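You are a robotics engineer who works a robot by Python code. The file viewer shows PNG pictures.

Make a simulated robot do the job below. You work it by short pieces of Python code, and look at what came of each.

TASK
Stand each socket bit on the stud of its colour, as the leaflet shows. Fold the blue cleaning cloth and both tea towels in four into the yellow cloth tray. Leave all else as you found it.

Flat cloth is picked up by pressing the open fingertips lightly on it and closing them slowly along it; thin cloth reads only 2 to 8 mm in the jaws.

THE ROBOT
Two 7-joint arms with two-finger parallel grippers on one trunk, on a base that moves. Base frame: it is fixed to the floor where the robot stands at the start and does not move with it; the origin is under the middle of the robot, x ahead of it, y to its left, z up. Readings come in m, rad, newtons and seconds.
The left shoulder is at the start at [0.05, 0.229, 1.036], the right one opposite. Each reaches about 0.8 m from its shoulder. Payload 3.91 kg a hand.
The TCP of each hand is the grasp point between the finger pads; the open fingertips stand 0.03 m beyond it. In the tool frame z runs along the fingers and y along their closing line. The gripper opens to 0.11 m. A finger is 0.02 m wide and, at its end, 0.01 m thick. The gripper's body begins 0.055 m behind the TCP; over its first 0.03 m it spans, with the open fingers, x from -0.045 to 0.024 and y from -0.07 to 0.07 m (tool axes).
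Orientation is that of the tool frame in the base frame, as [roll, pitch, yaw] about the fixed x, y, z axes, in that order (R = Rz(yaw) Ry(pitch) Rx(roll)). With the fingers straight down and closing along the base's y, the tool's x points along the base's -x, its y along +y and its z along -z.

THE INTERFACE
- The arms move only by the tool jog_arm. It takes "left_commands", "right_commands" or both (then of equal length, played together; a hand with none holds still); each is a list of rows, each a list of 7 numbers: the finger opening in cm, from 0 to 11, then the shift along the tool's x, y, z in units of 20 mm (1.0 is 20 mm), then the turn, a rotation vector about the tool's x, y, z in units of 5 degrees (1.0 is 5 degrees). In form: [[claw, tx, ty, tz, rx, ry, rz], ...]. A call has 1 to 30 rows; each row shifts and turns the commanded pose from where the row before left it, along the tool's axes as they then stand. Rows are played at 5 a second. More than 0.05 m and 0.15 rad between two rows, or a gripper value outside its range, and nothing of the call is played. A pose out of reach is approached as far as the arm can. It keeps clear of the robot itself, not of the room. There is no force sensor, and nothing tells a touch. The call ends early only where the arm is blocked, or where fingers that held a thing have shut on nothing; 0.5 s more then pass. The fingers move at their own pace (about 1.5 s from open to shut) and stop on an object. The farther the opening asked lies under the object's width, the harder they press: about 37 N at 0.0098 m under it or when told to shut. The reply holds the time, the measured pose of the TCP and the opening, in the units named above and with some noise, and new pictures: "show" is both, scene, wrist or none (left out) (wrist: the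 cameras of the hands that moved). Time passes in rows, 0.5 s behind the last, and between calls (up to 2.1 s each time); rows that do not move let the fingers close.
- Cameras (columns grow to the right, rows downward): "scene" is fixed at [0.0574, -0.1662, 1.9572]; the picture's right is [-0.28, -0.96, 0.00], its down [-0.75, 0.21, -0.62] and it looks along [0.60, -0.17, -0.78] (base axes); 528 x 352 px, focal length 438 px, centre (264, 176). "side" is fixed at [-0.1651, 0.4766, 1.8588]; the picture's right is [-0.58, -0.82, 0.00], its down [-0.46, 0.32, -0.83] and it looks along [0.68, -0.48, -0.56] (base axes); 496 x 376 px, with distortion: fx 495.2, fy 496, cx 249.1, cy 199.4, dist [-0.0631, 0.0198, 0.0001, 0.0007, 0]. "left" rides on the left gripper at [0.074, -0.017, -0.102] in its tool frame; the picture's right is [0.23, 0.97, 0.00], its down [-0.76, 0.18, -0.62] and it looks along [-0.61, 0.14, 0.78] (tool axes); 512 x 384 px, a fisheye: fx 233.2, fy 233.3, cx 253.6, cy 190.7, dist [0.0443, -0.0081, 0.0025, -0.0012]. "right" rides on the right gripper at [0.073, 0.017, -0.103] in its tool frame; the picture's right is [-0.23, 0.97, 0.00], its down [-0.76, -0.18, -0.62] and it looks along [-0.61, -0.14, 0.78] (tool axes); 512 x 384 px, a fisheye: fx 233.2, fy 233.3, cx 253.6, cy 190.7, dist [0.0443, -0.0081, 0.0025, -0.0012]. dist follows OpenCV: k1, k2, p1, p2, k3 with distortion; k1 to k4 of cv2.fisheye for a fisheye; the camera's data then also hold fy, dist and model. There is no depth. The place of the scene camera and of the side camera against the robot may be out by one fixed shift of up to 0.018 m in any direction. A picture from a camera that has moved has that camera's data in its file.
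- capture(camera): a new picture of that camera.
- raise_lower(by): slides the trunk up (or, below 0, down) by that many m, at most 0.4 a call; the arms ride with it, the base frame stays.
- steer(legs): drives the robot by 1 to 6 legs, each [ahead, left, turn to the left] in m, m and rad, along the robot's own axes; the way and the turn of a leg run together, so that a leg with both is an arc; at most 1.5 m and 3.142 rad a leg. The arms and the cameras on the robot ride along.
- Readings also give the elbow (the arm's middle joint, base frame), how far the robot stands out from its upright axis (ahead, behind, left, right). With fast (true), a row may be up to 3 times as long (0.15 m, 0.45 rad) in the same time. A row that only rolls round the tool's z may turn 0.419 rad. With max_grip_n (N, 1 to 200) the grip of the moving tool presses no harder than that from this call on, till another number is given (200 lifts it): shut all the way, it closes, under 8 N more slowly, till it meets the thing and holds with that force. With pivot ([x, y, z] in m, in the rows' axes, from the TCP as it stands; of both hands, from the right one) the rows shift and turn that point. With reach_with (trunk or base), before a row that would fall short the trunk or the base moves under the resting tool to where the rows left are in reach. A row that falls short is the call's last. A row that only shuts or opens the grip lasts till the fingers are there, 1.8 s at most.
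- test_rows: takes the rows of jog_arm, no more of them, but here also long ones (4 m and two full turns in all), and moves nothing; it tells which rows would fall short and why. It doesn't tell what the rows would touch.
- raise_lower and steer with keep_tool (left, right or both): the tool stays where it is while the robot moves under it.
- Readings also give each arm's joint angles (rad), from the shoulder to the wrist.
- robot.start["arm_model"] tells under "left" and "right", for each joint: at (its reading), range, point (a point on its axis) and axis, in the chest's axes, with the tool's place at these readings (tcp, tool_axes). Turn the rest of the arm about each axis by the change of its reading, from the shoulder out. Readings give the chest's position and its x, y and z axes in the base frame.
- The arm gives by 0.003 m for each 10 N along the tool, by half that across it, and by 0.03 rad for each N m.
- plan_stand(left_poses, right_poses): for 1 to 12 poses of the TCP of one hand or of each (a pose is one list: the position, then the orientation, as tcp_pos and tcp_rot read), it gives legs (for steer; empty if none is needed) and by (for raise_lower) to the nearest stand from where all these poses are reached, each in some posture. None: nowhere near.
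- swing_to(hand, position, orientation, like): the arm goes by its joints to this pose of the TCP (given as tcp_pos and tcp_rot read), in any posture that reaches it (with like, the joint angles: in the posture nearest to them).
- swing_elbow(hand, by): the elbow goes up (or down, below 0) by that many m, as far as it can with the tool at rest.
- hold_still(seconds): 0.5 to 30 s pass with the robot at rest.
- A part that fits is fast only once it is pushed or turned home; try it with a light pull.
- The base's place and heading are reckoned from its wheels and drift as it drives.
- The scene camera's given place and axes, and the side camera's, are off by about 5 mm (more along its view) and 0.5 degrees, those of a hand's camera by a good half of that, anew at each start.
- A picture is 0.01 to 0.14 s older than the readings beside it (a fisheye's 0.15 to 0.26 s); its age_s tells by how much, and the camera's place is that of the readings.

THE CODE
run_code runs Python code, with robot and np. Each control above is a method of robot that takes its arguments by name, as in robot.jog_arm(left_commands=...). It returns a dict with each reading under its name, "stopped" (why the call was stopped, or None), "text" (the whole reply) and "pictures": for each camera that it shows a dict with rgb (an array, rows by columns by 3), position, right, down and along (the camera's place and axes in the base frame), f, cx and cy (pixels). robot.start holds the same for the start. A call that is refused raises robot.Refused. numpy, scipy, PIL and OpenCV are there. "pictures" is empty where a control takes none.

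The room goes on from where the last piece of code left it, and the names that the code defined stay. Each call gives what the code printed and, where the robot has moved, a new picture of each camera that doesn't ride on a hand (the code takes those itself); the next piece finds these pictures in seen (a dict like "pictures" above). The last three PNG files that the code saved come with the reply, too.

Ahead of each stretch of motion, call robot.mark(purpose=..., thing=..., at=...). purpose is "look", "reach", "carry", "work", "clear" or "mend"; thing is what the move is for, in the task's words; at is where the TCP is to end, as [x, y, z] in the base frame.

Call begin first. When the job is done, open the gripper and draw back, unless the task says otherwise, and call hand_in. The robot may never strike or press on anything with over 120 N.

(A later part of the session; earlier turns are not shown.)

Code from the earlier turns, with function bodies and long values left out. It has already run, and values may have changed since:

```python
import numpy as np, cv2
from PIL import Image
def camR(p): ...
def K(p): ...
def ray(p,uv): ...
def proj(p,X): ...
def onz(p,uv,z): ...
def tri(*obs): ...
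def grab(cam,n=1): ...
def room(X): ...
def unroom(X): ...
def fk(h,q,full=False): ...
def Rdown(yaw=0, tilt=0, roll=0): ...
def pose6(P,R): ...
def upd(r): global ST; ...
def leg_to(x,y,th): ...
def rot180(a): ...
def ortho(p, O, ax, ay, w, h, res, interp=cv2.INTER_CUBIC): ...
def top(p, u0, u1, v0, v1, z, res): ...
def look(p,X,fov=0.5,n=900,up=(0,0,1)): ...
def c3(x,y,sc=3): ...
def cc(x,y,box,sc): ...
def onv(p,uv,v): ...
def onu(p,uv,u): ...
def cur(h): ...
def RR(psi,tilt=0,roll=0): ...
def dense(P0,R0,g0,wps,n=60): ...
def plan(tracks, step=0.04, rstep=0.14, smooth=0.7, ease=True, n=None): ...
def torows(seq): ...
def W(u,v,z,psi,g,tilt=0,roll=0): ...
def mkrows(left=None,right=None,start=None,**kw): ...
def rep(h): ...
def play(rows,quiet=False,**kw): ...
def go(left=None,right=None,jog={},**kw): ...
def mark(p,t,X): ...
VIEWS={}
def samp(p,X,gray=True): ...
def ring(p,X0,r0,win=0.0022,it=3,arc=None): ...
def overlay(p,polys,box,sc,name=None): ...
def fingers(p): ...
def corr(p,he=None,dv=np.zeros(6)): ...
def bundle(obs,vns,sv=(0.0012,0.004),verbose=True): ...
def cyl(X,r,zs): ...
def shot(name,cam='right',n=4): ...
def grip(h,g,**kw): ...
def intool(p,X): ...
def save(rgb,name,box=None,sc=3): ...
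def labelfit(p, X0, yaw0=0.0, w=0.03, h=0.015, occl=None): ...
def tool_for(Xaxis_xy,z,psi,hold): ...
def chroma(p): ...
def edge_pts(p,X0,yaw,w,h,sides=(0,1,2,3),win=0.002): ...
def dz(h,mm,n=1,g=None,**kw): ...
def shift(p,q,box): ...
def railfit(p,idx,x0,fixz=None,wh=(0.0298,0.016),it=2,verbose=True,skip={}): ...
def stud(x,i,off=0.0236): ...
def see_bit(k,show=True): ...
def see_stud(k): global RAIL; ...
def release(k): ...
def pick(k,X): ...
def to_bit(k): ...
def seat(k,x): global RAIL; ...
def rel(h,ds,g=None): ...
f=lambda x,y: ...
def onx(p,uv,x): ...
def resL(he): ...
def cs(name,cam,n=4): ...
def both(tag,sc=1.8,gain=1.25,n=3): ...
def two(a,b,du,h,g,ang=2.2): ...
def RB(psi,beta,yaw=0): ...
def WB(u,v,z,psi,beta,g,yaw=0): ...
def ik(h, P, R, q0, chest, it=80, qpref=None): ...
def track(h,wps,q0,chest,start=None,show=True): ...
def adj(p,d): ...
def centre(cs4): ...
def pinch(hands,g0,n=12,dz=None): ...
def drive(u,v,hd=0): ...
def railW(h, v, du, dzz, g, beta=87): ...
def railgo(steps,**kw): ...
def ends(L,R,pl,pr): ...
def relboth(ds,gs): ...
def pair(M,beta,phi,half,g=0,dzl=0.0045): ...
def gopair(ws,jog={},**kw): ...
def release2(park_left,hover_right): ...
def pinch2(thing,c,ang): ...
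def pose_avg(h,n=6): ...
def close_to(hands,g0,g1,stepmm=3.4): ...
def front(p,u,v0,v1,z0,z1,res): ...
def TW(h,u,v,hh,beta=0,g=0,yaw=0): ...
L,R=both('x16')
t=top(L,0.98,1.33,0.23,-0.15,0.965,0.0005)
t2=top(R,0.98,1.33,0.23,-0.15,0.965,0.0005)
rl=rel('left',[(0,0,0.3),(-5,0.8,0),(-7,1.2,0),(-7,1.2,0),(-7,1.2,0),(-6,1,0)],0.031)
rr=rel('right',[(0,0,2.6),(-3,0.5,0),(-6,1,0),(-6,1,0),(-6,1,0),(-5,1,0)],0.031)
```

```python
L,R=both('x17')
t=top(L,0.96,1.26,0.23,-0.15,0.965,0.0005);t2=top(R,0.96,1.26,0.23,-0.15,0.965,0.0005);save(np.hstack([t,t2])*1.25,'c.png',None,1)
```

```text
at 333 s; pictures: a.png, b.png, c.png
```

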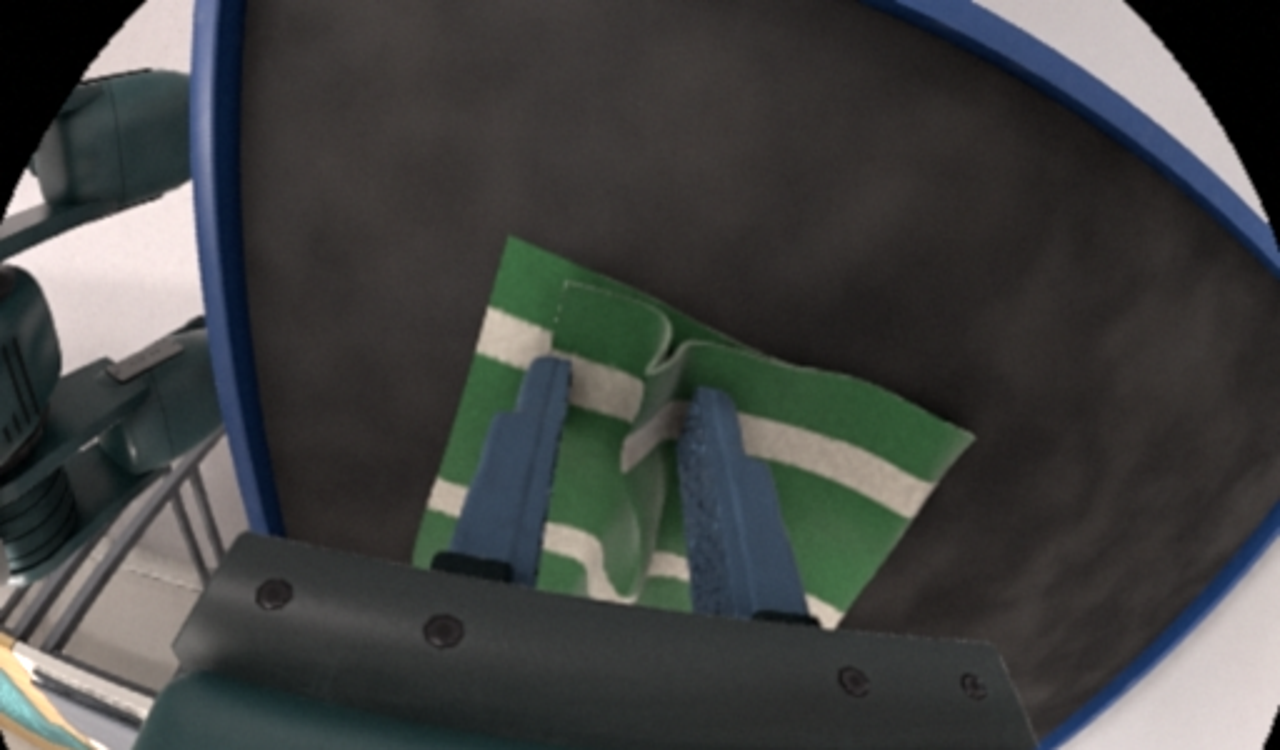

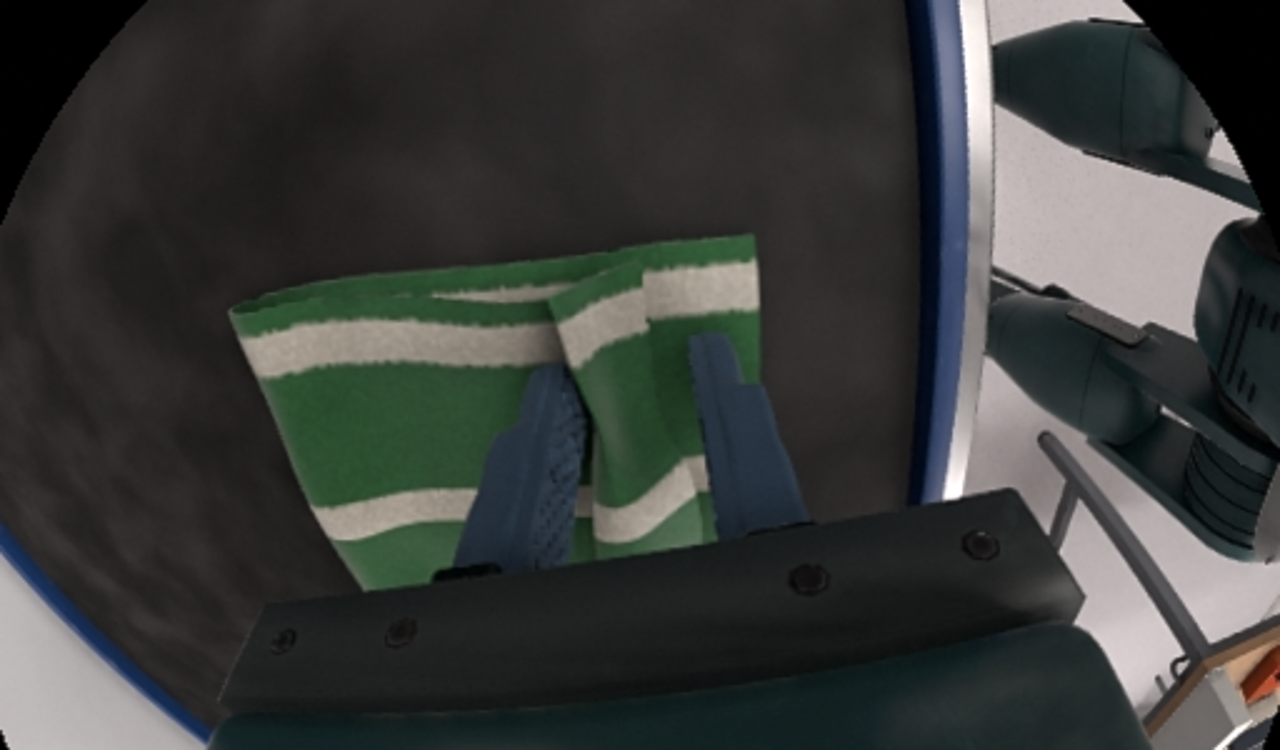

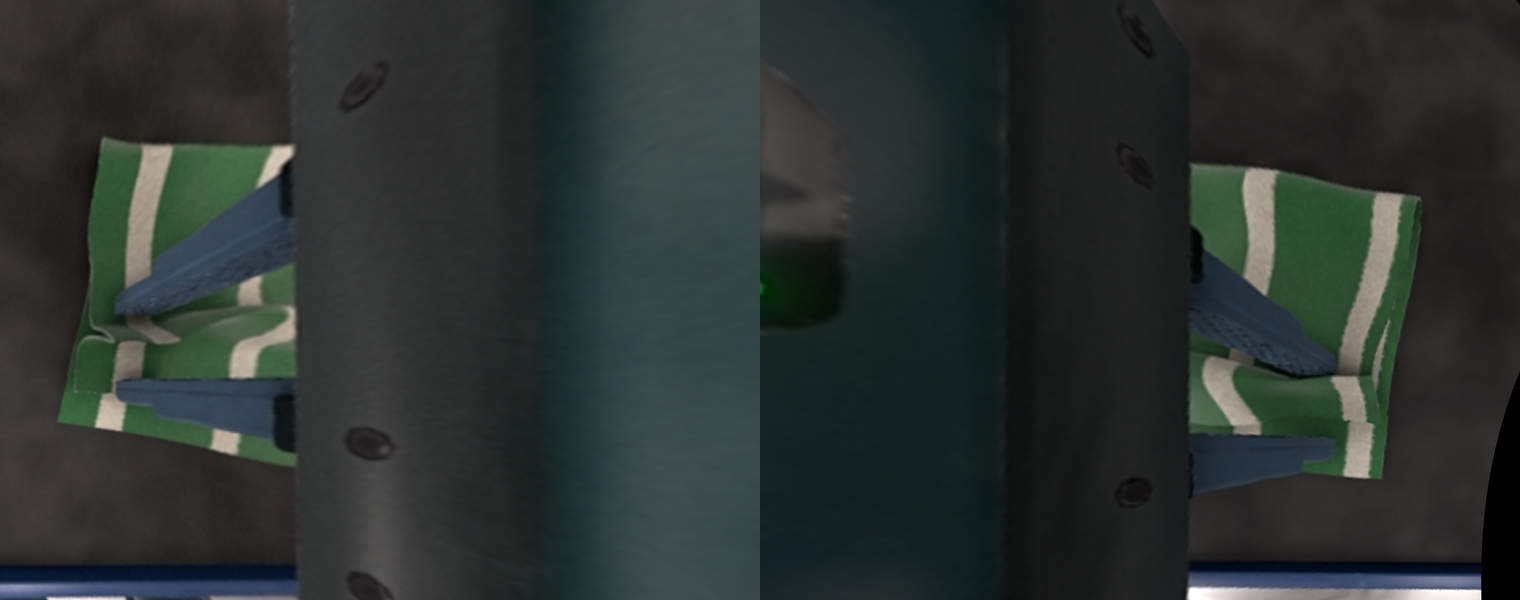

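```python
mark('reach','green tea towel',[1.11,0.05,1.06])
wl=[TW('left',1.080,0.1655,0.012,0,0.033),TW('left',1.078,0.166,0.045,0,0.036),WB(1.08,0.22,1.16,271,8,0.04),WB(1.135,0.25,1.38,270,50,0.04)]
wr=[TW('right',1.049,-0.046,0.012,0,0.033),TW('right',1.046,-0.046,0.045,0,0.036),W(1.07,-0.01,1.075,-235,0.042),W(1.11,0.05,1.06,-188,0.046)]
r1=mkrows(left=wl[:2],right=wr[:2],step=0.014,smooth=0.3)
r2=mkrows(left=wl[2:],right=wr[2:],start={'left':wl[1],'right':wr[1]})
rows={k:r1[k]+r2[k] for k in r1};print(len(rows['left_commands']));tx=robot.test_rows(**rows)['text'];print(tx)
if tx.startswith('every'): play(rows)
```

```text
17
every row is in reach
left [1.1351 0.2502 1.3817] psi -90.3 tilt -0.00 roll 49.59 gap 0.0398 q [2.608, 0.796, -2.021, 1.866, -1.541, 1.215, 2.599] elb [0.81 0.48 1.45] chest z 1.255
right [1.1094 0.0516 1.0595] psi 172.2 tilt 0.06 roll 0.32 gap 0.0456 q [1.74, 0.18, -1.815, 1.445, -1.375, 1.388, 1.37] elb [ 0.99 -0.22  1.3 ] chest z 1.255
at 337 s; pictures: scene, side
```

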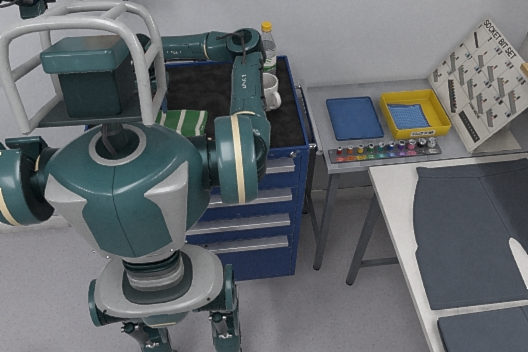

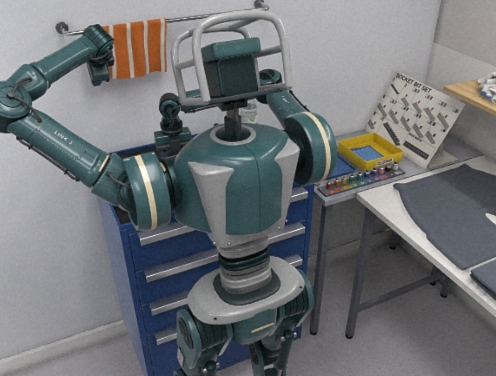

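```python
L=cs('Lx18','left',6);R=cs('Rx18','right',4)
save(R['rgb']*1.25,'a.png',(0,0,512,300),2.5)
t=top(L,0.96,1.26,0.23,-0.15,0.965,0.0005);t2=top(R,0.96,1.26,0.23,-0.15,0.965,0.0005);save(np.hstack([t,t2])*1.25,'c.png',None,1)
```

```text
at 337 s; pictures: a.png, c.png
```

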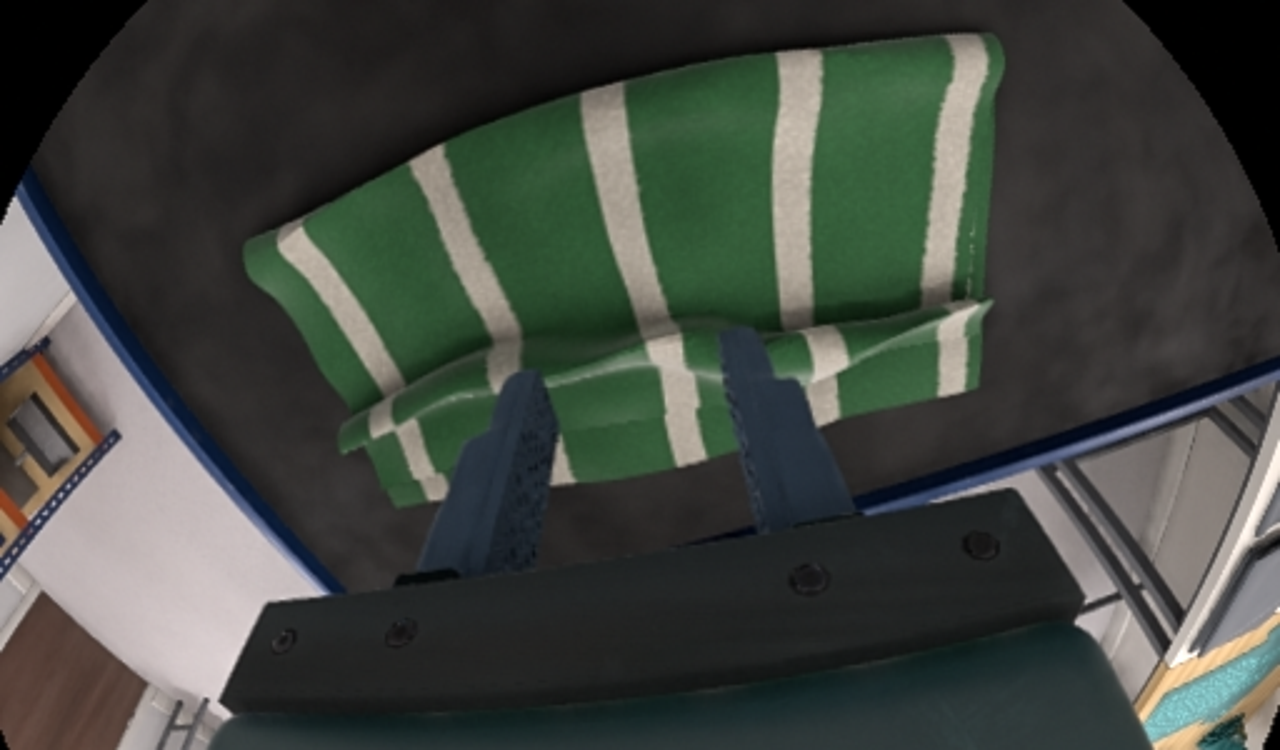

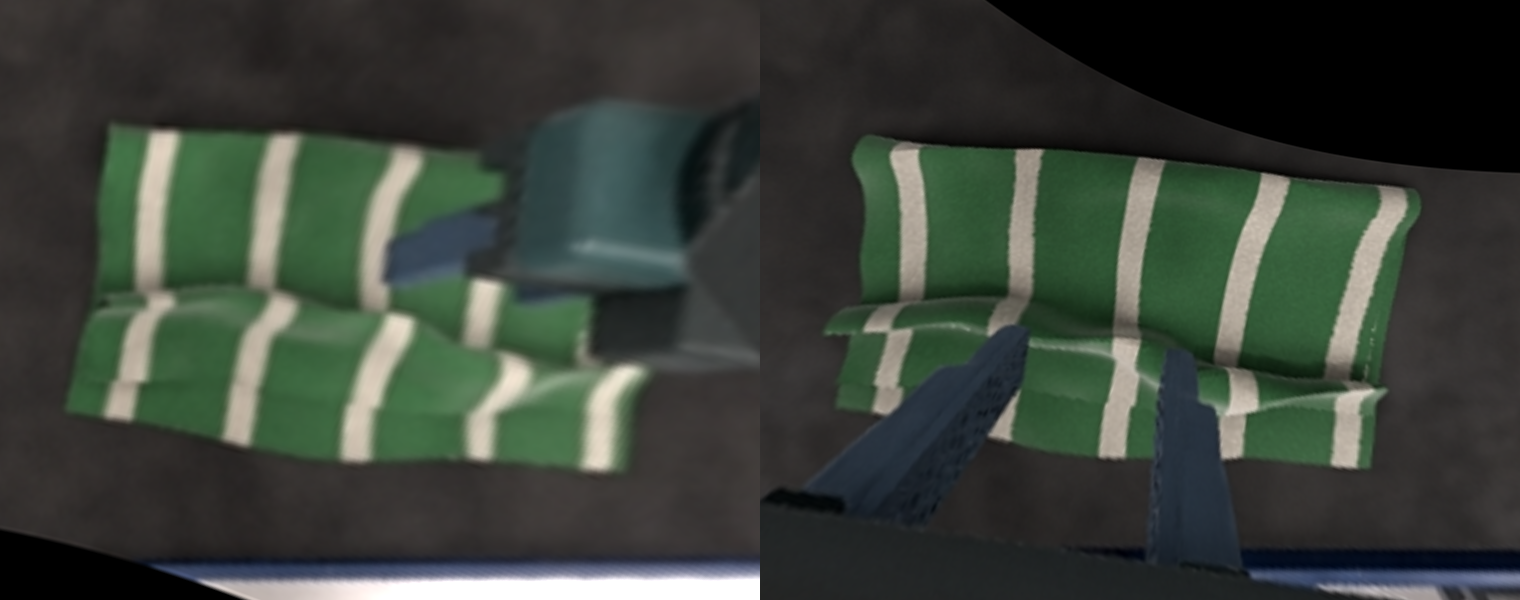

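```python
ks=list(VIEWS)
for k in ks[-110:]:
    p=VIEWS[k];print(k,room(p['tcp'][0]).round(3),p['gap'],end=' | ')
```

```text
C3 [ 1.313 -0.626  0.885] 0.031 | G [ 1.311 -0.626  0.844] 0.0158 | H1 [ 1.052 -0.531  0.871] 0.0158 | H2 [ 1.052 -0.53   0.85 ] 0.0158 | H3 [ 1.052 -0.53   0.851] 0.0158 | H4 [ 1.052 -0.529  0.852] 0.0158 | pick_orange [ 1.312 -0.66   0.877] 0.0288 | grip_orange [ 1.313 -0.659  0.844] 0.0168 | hov_orange [ 1.051 -0.566  0.873] 0.0168 | pick_yellow [ 1.22  -0.662  0.877] 0.0288 | grip_yellow [ 1.218 -0.662  0.845] 0.0178 | hov_yellow [ 1.05  -0.603  0.873] 0.0175 | pick_green [ 1.281 -0.694  0.878] 0.0305 | grip_green [ 1.281 -0.694  0.844] 0.019 | hov_green [ 1.05  -0.638  0.874] 0.0187 | pick_teal [ 1.297 -0.575  0.879] 0.0307 | grip_teal [ 1.296 -0.573  0.844] 0.0199 | hov_teal [ 1.049 -0.676  0.872] 0.0199 | pick_blue [ 1.178 -0.686  0.879] 0.0319 | grip_blue [ 1.177 -0.687  0.845] 0.0206 | hov_blue [ 1.048 -0.712  0.873] 0.0206 | pick_purple [ 1.174 -0.577  0.878] 0.0326 | grip_purple [ 1.175 -0.578  0.846] 0.0216 | hov_purple [ 1.048 -0.75   0.87 ] 0.0216 | pick_pink [ 1.139 -0.65   0.878] 0.0336 | grip_pink [ 1.14  -0.65   0.846] 0.0228 | hov_pink [ 1.048 -0.786  0.872] 0.0226 | pick_black [ 1.275 -0.618  0.877] 0.0346 | grip_black [ 1.275 -0.618  0.845] 0.0242 | hov_black [ 1.045 -0.821  0.873] 0.0242 | pick_white [ 1.215 -0.616  0.878] 0.0362 | grip_white [ 1.214 -0.616  0.845] 0.0247 | hov_white [ 1.046 -0.856  0.872] 0.0247 | stuck [ 1.043 -0.858  0.861] 0.0247 | L3 [ 1.075 -0.05   1.207] 0.1099 | L4 [1.138 0.219 1.327] 0.0403 | R4 [ 1.04  -0.138  1.23 ] 0.0398 | L5 [1.17  0.155 1.04 ] 0.0403 | R5 [ 1.179 -0.034  1.04 ] 0.0398 | L6 [1.172 0.167 0.996] 0.0022 | R6 [ 1.18  -0.037  0.991] 0.0022 | L7 [1.203 0.168 1.131] 0.0022 | R7 [ 1.21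  -0.035  1.125] 0.0022 | L8 [1.044 0.162 1.004] 0.0022 | R8 [ 1.053 -0.041  0.999] 0.0022 | L9 [1.14  0.271 1.38 ] 0.0403 | R9 [1.1   0.062 1.04 ] 0.049 | L10 [1.14  0.271 1.38 ] 0.0403 | R10 [1.097 0.065 0.992] 0.0034 | L11 [1.14  0.271 1.38 ] 0.0403 | R11 [ 1.071 -0.03   1.259] 0.0034 | L12 [1.158 0.15  1.379] 0.0403 | R12 [ 1.088 -0.15   1.259] 0.0034 | L13 [ 1.056 -0.001  1.379] 0.0403 | R13 [ 1.194 -0.885  1.019] 0.0034 | R14 [ 1.207 -0.848  0.914] 0.0034 | R15 [ 1.211 -0.779  0.853] 0.0034 | R16 [ 1.19 -0.76  1.  ] 0.0348 | L17 [ 1.261 -0.151  1.433] 0.0374 | R17 [ 1.261 -0.336  1.433] 0.0348 | L18 [ 1.334 -0.137  1.435] 0.0192 | R18 [ 1.334 -0.329  1.43 ] 0.019 | L19 [ 1.345 -0.136  1.43 ] 0.0286 | R19 [ 1.344 -0.328  1.426] 0.0283 | L20 [ 1.311 -0.136  1.436] 0.0024 | R20 [ 1.31  -0.328  1.432] 0.0024 | L21 [ 1.093 -0.106  1.295] 0.0024 | R21 [ 1.149 -0.29   1.289] 0.0024 | L22 [1.061 0.141 1.005] 0.0024 | R22 [ 1.061 -0.051  1.001] 0.0024 | L23 [1.138 0.25  1.379] 0.0398 | R23 [1.105 0.045 1.045] 0.049 | L24 [1.137 0.251 1.38 ] 0.0398 | R24 [1.104 0.05  0.992] 0.0089 | R25 [ 1.07  -0.049  1.258] 0.0084 | L26 [1.138 0.251 1.379] 0.0398 | R26 [1.165 0.04  1.055] 0.0084 | Lx1 [1.138 0.251 1.379] 0.0398 | Rx1 [1.165 0.04  1.055] 0.0084 | Lx2 [1.138 0.251 1.379] 0.0398 | Rx2 [ 1.11  -0.074  1.111] 0.0389 | Rx3 [ 1.076 -0.057  0.991] 0.0022 | Lx4 [1.072 0.108 1.129] 0.0338 | Rx4 [ 1.095 -0.146  1.097] 0.0022 | Lx5 [ 1.019 -0.005  1.013] 0.0338 | Lx6 [ 1.017 -0.005  0.995] 0.0 | Rx6 [ 1.096 -0.145  1.097] 0.0022 | Lx7 [ 1.019 -0.007  1.011] 0.0379 | Rx7 [ 1.096 -0.145  1.097] 0.0022 | tmp [ 1.018 -0.009  0.994] 0.0379 | Lx8 [ 1.018 -0.009  0.994] 0.0216 | Lx9 [ 1.019 -0.009  0.994] 0.0026 | Lx10 [1.091 0.144 1.288] 0.0026 | Rx10 [ 1.091 -0.06   1.305] 0.0022 | Lx11 [1.242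 0.145 1.097] 0.0026 | Rx11 [ 1.243 -0.061  1.113] 0.0022 | Lx12 [1.156 0.156 1.015] 0.0024 | Rx12 [ 1.125 -0.05   1.007] 0.0022 | Lx13 [1.159 0.156 1.035] 0.0026 | Rx13 [ 1.127 -0.052  1.013] 0.0022 | Lx14 [1.164 0.154 1.002] 0.0024 | Rx14 [ 1.127 -0.054  0.997] 0.0022 | Lx15 [1.143 0.156 0.998] 0.0307 | Rx15 [ 1.108 -0.054  0.993] 0.0305 | Lx16 [1.119 0.158 1.   ] 0.031 | Rx16 [ 1.082 -0.052  0.995] 0.0307 | Lx17 [1.086 0.164 1.   ] 0.031 | Rx17 [ 1.057 -0.048  0.997] 0.0307 | Lx18 [1.137 0.249 1.381] 0.0398 | Rx18 [1.11  0.051 1.06 ] 0.0456 |
at 337 s; pictures: none, as the robot has not moved
```

```python
def im(k,box=(0,0,512,300),sc=1.5,g=1.3):
    I=Image.fromarray(np.clip(VIEWS[k]['rgb']*g,0,255).astype(np.uint8)).crop(box);return np.array(I.resize((int(I.width*sc),int(I.height*sc)),Image.BICUBIC))
save(np.vstack([np.hstack([im('R9'),im('R23')]),np.hstack([im('R10'),im('R24')]),np.hstack([im('R11'),im('R25')])]),'a.png',None,1)
save(np.hstack([im('L11',(0,50,260,300),3),im('L12',(0,50,260,300),3)]),'b.png',None,1)
```

```text
at 337 s; pictures: a.png, b.png
```

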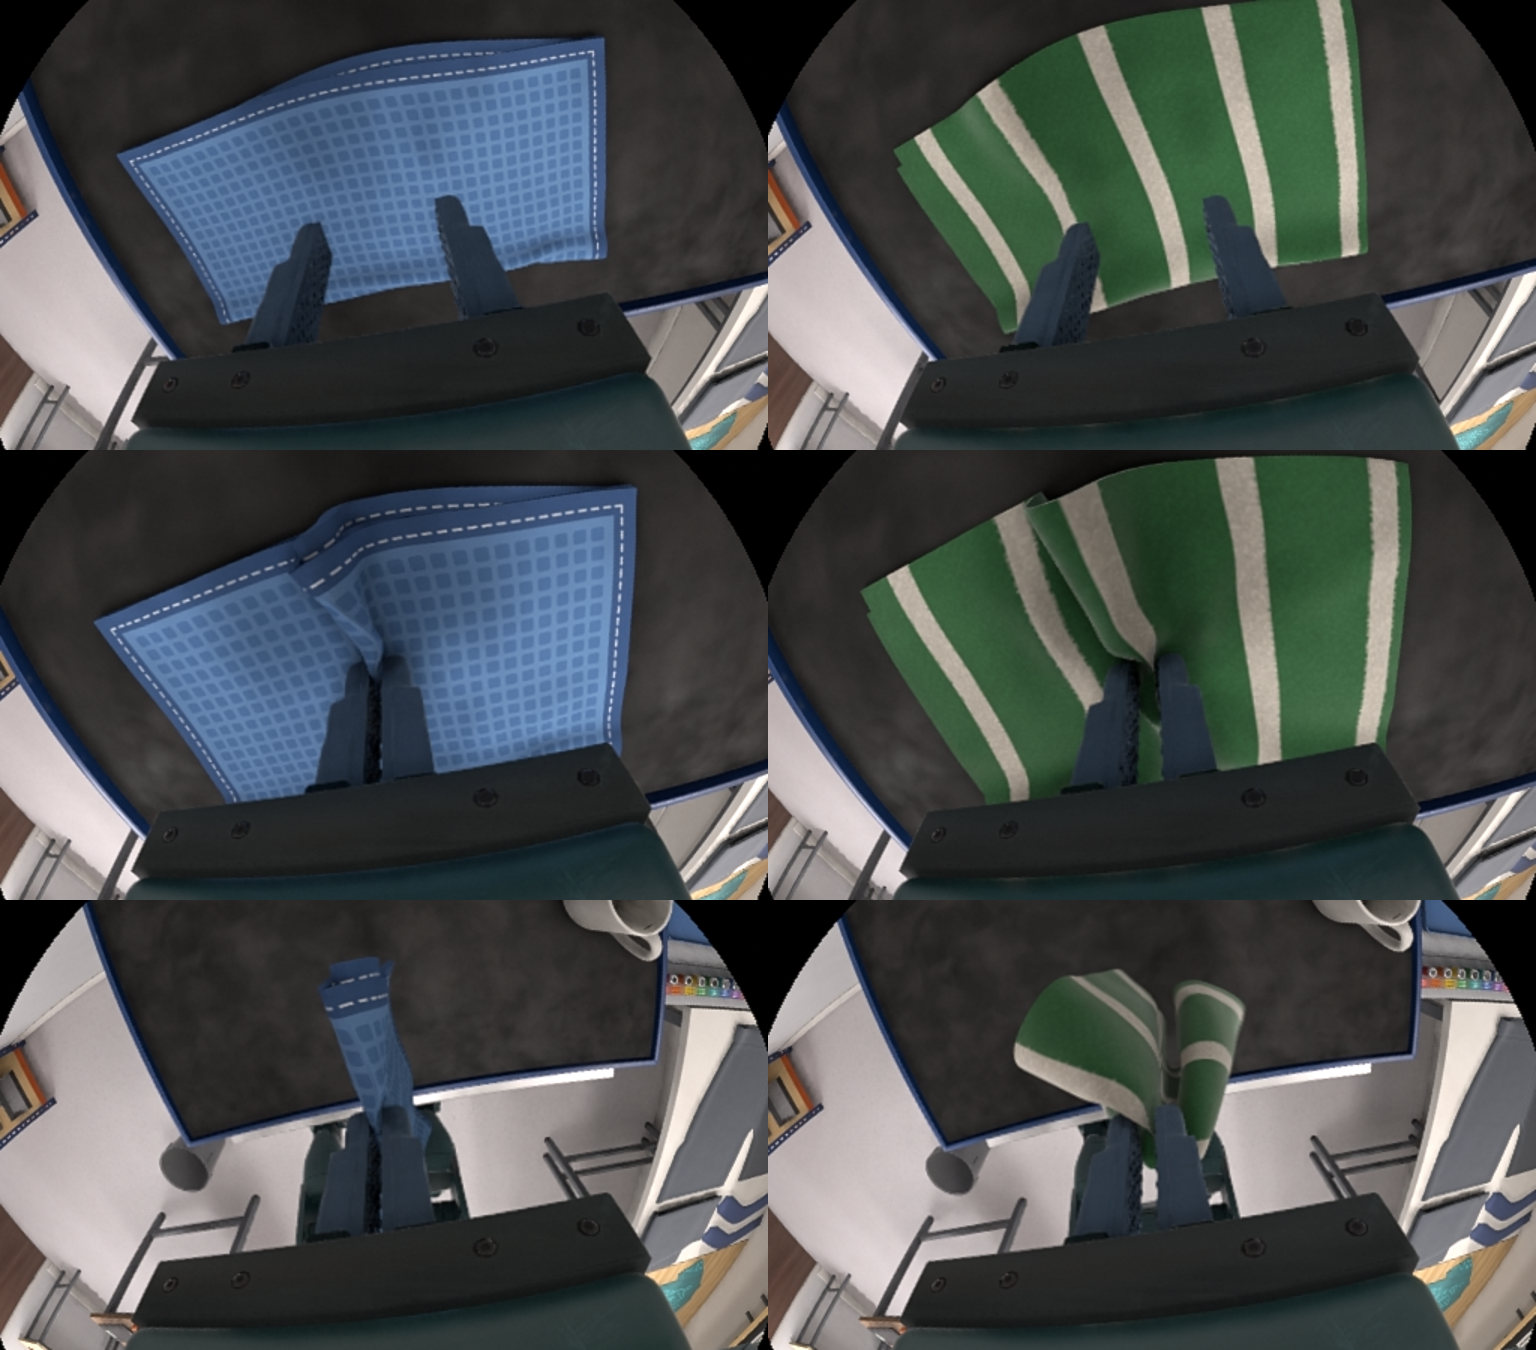

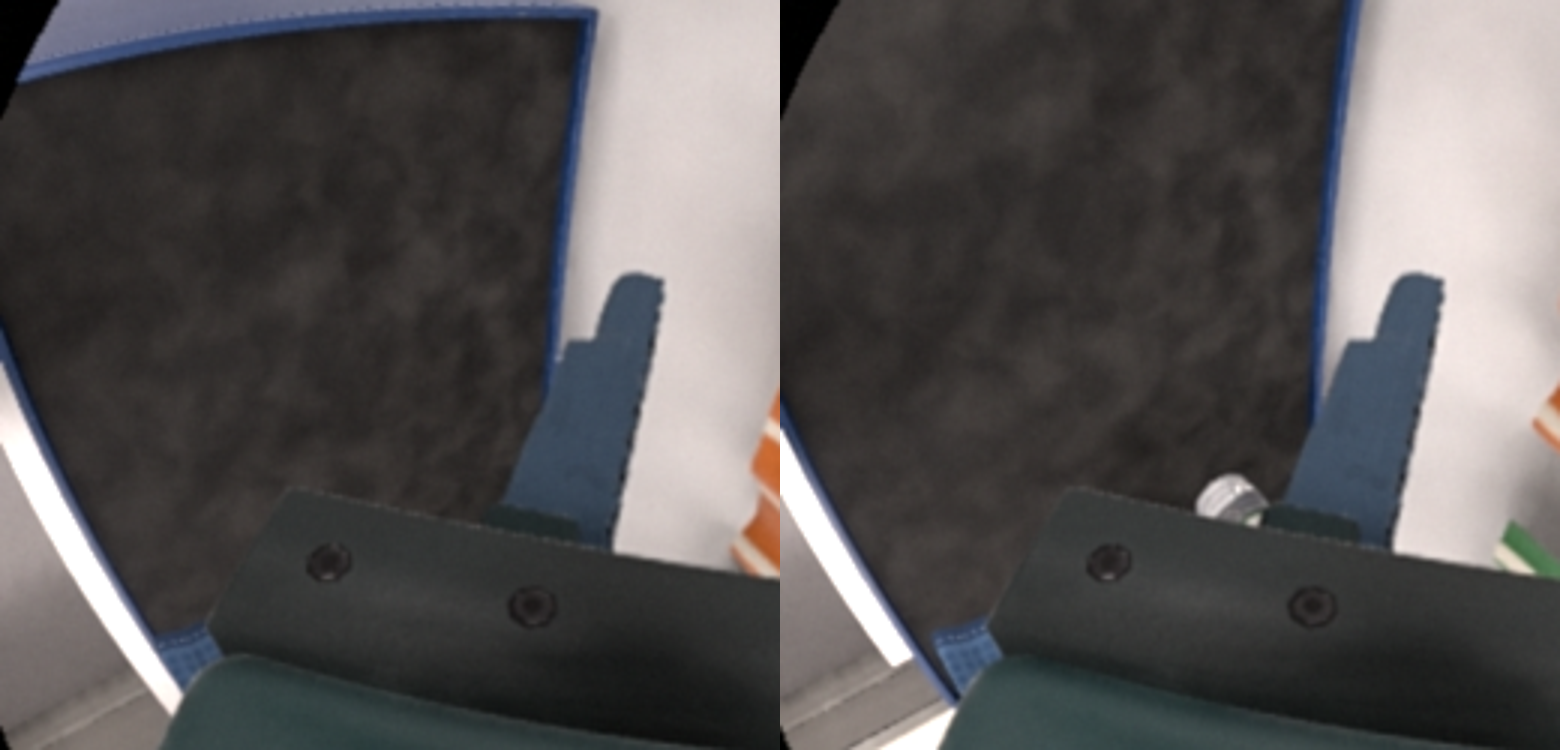

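```python
mark('mend','green tea towel',[1.089,0.048,0.992])
go(right=[W(1.095,0.05,1.045,-240,0.038),W(1.089,0.048,1.022,-274,0.036)])
R=cs('Rx19','right',4)
save(R['rgb']*1.25,'a.png',(0,0,512,300),2.5)
P=cur('right')[0];Rm=cur('right')[1]
def foot(h,g,z=0.964,dxy=(0,0)):
    P,Rm=cur(h);out=[]
    for sg in(1,-1):
        c=[P+Rm@np.array([x,sg*y,0.031]) for x,y in((-.01,g/2),(.01,g/2),(.01,g/2+.01),(-.01,g/2+.01),(-.01,g/2))]
        c=np.array(c);c[:,2]=z;c[:,:2]+=unroom([dxy[0],dxy[1],0])[:2];out.append((c,(255,0,0)))
    return out
q=dict(R);q['rgb']=R['rgb']*1.25
overlay(q,foot('right',0.036),(130,40,400,250),4,'b.png');None
```

```text
right [1.0882 0.0488 1.0217] psi 85.6 tilt 0.29 roll 0.02 gap 0.0353 q [1.766, 0.182, -1.955, 1.545, -1.356, 1.229, 2.943] elb [ 0.99 -0.22  1.31] chest z 1.254
at 340 s; pictures: scene, side, a.png, b.png
```

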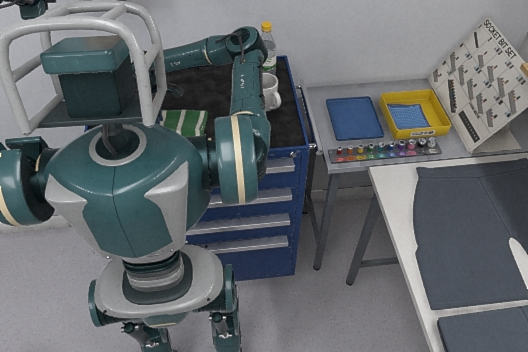

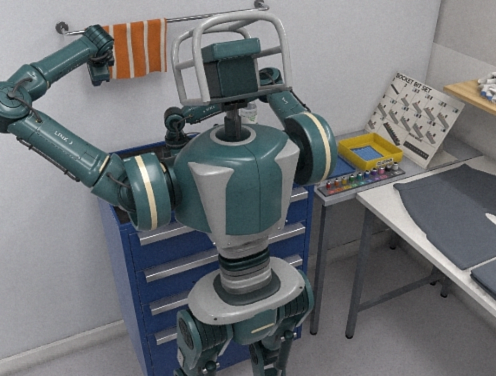

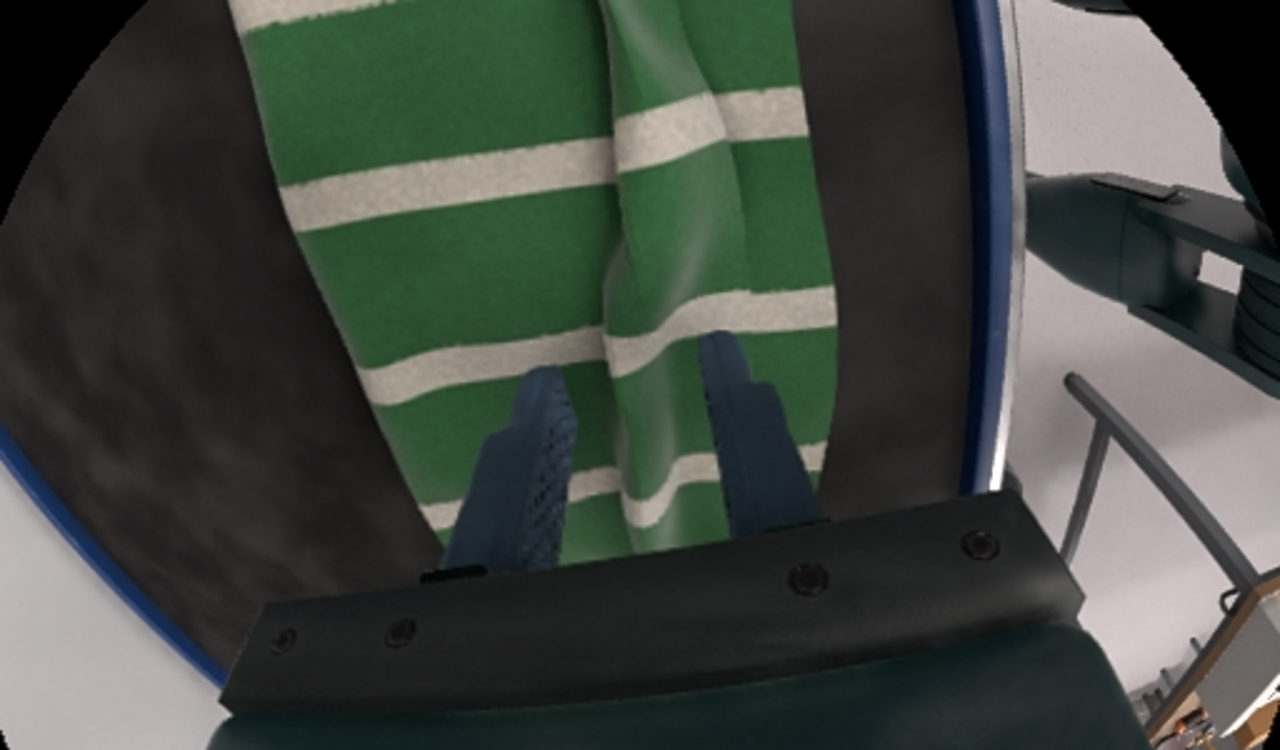

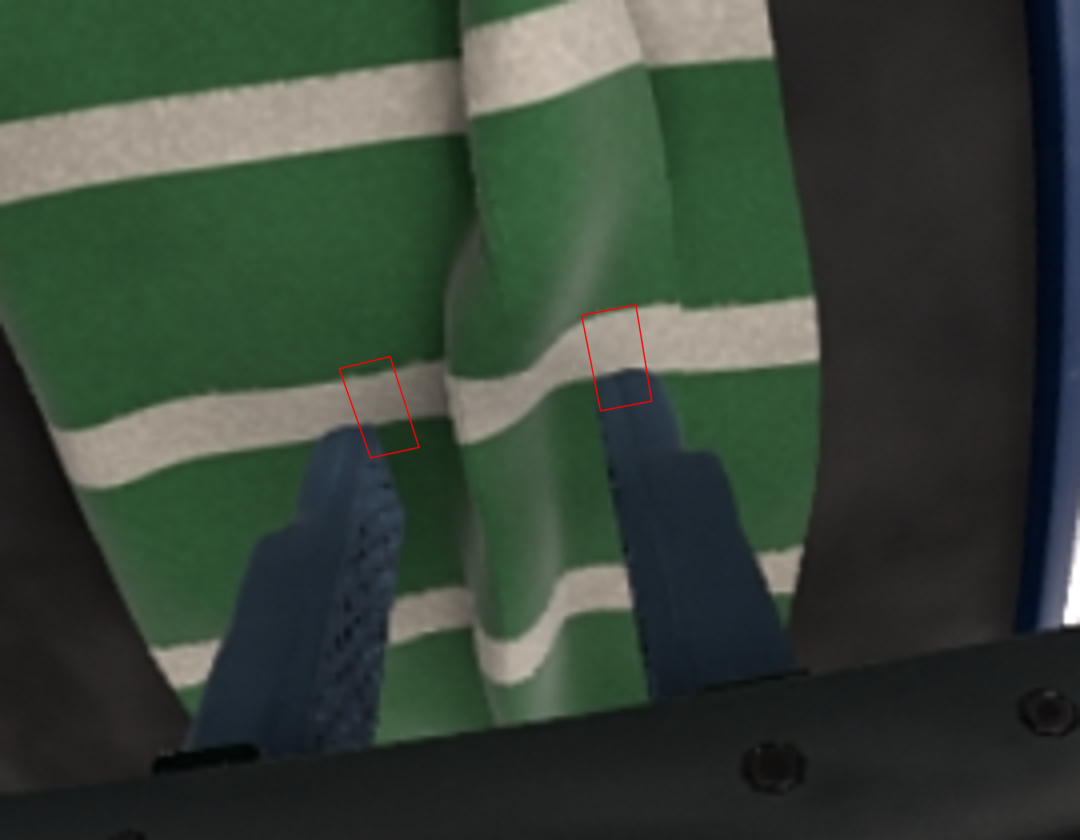

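```python
go(right=[W(1.087,0.049,0.9885,-274,0.036)],step=0.013)
print(pose_avg('right',2))
rr=rel('right',[(-2,0,0)]*3,0.036)
for i,g in enumerate([4.0,4.4,4.8]): rr['right_commands'][i][0]=g
play(rr)
R=cs('Rx20','right',3)
save(R['rgb']*1.25,'a.png',(0,0,512,300),2.5)
```

```text
right [1.086  0.0493 0.9919] psi 86.2 tilt -0.17 roll 0.09 gap 0.035 q [1.714, 0.161, -1.988, 1.524, -1.398, 1.192, 2.943] elb [ 1.   -0.21  1.29] chest z 1.2542
(array([1.0865, 0.0487, 0.9918]), array([ 0.0009,  0.2301, 86.2743]), array([0., 0., 0.]))
right [1.0815 0.05   0.9918] psi 86.1 tilt 0.11 roll 0.03 gap 0.0475 q [1.719, 0.166, -1.988, 1.548, -1.403, 1.183, 2.965] elb [ 0.99 -0.22  1.29] chest z 1.2539
at 342 s; pictures: scene, side, a.png
```

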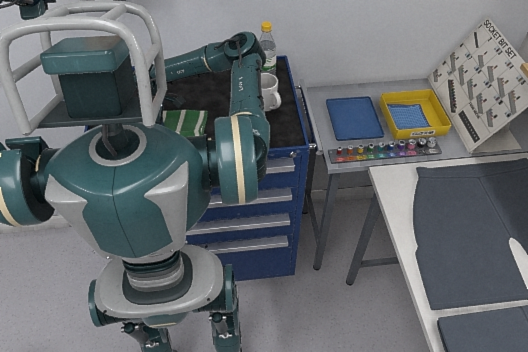

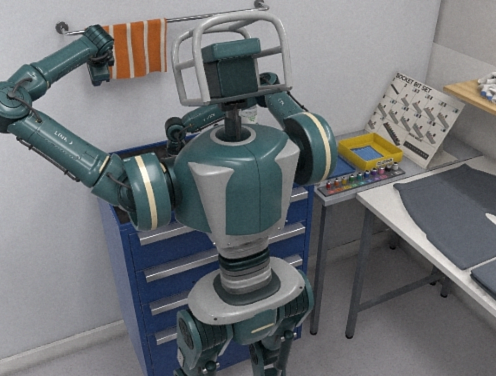

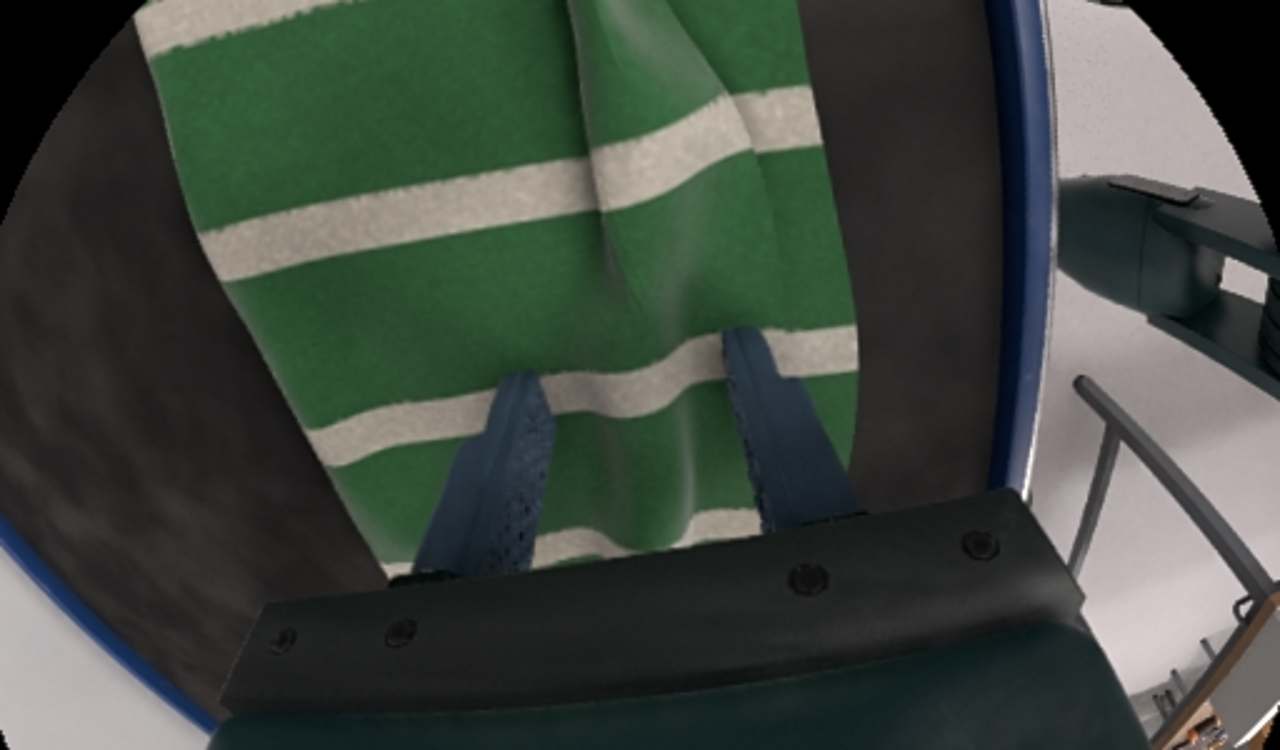

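```python
rr=rel('right',[(-1.8,0,0)]*3,0.036)
for i,g in enumerate([5.15,5.5,5.85]): rr['right_commands'][i][0]=g
play(rr)
L=cs('Lx21','left',6);R=cs('Rx21','right',3)
save(R['rgb']*1.25,'a.png',(0,0,512,300),2.5)
t=top(L,0.96,1.26,0.23,-0.15,0.965,0.0005);t2=top(R,0.96,1.26,0.23,-0.15,0.965,0.0005);save(np.hstack([t,t2])*1.25,'c.png',None,1)
```

```text
right [1.0764 0.0504 0.9917] psi 86.0 tilt -0.11 roll 0.09 gap 0.0581 q [1.721, 0.166, -1.99, 1.566, -1.405, 1.183, 2.981] elb [ 0.99 -0.22  1.29] chest z 1.2539
at 343 s; pictures: scene, side, a.png, c.png
```

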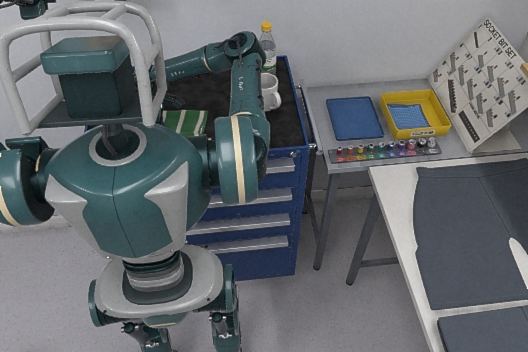

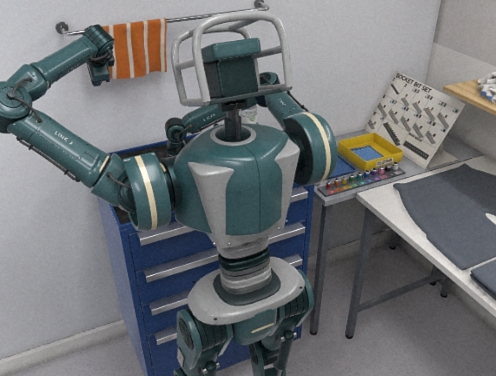

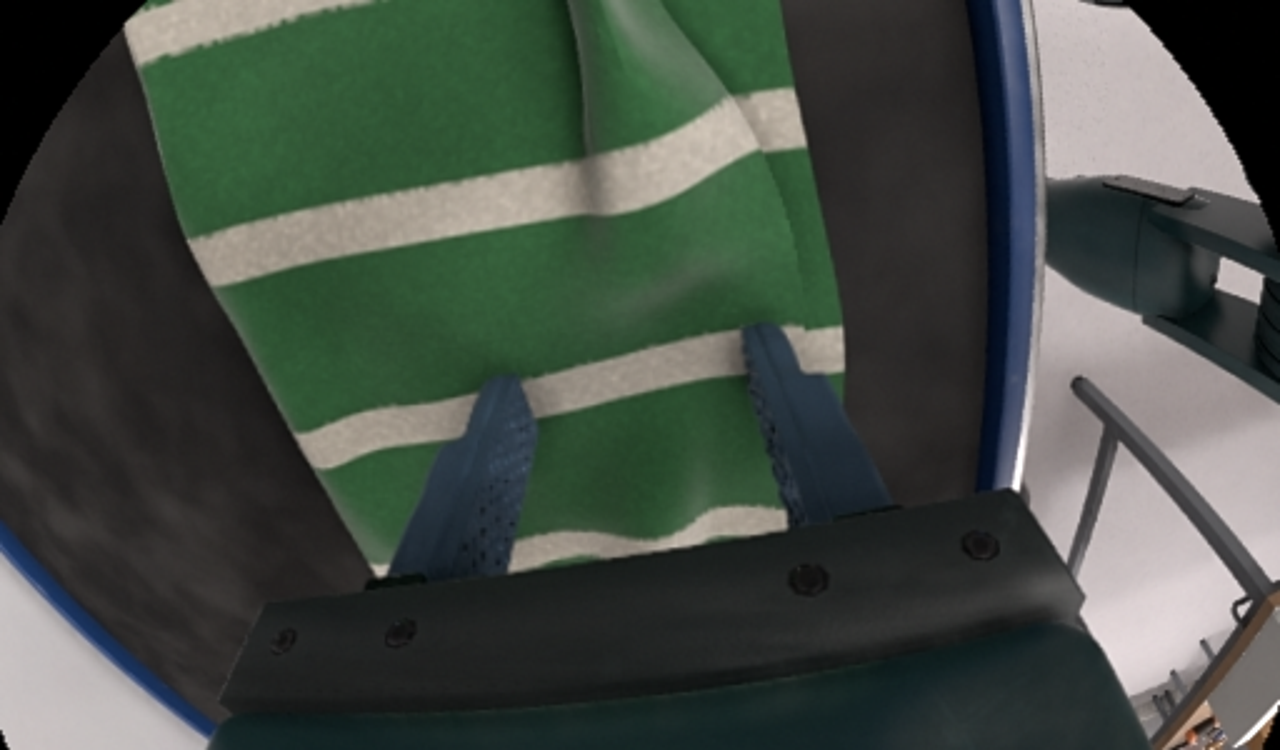

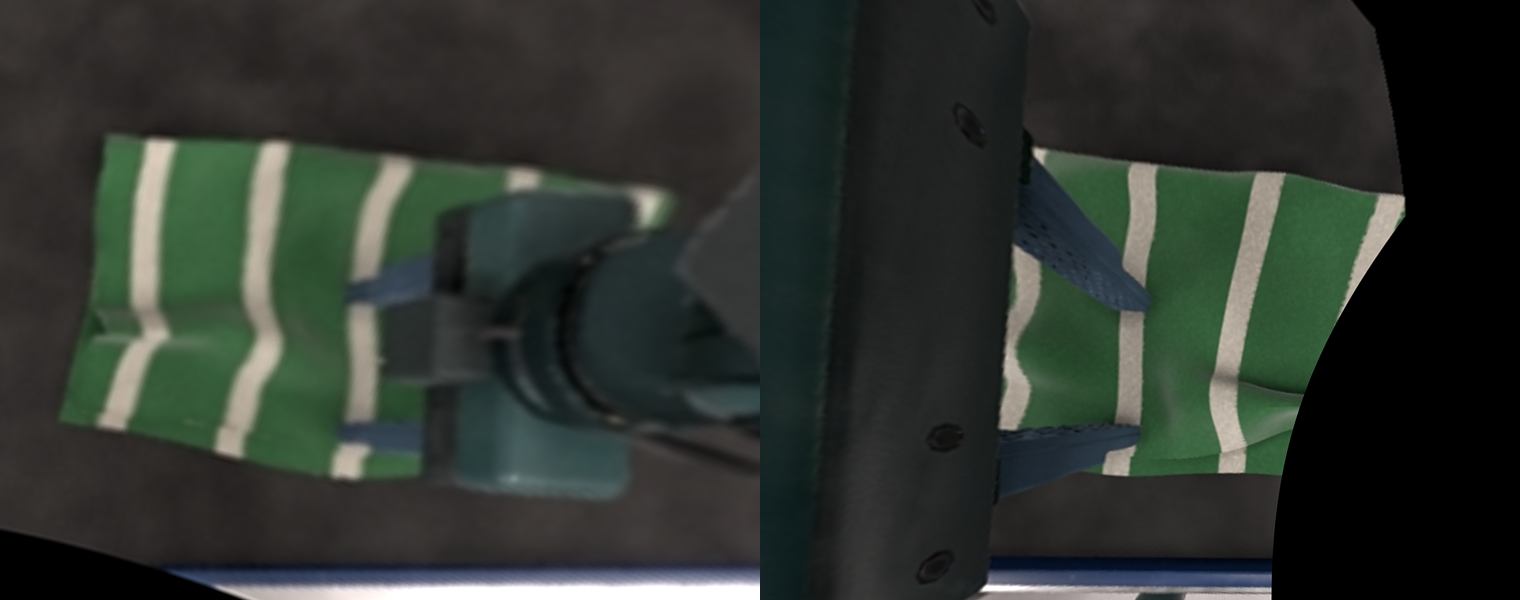

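```python
mark('reach','green tea towel',[1.103,0.05,0.992])
go(right=[W(1.077,0.05,1.012,-273,0.056),W(1.09,0.05,1.035,-235,0.05),W(1.103,0.05,1.035,-186,0.046)])
```

```text
right [1.1012 0.0496 1.0325] psi 174.2 tilt 0.11 roll -0.03 gap 0.0451 q [1.702, 0.192, -1.845, 1.484, -1.415, 1.337, 1.367] elb [ 0.99 -0.22  1.29] chest z 1.2539
at 346 s; pictures: scene, side
```

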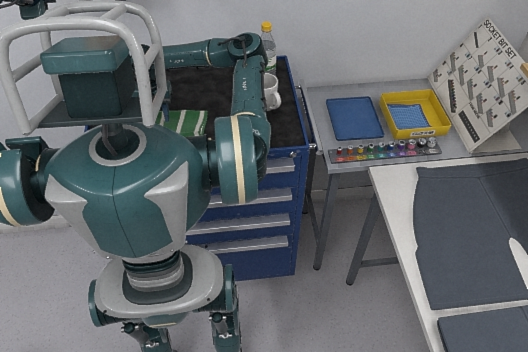

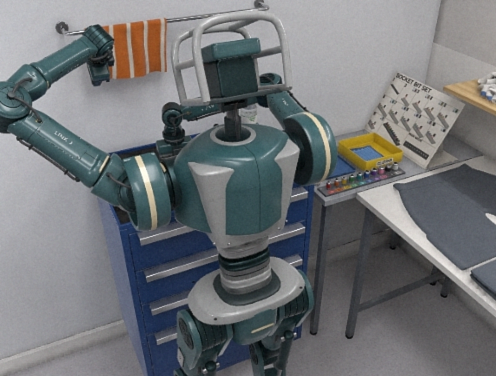

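```python
L=cs('Lx22','left',6);R=cs('Rx22','right',4)
save(R['rgb']*1.25,'a.png',(0,0,512,300),2.5)
t=top(L,0.96,1.26,0.23,-0.15,0.965,0.0005);t2=top(R,0.96,1.26,0.23,-0.15,0.965,0.0005);save(np.hstack([t,t2])*1.25,'c.png',None,1)
```

```text
at 346 s; pictures: a.png, c.png
```

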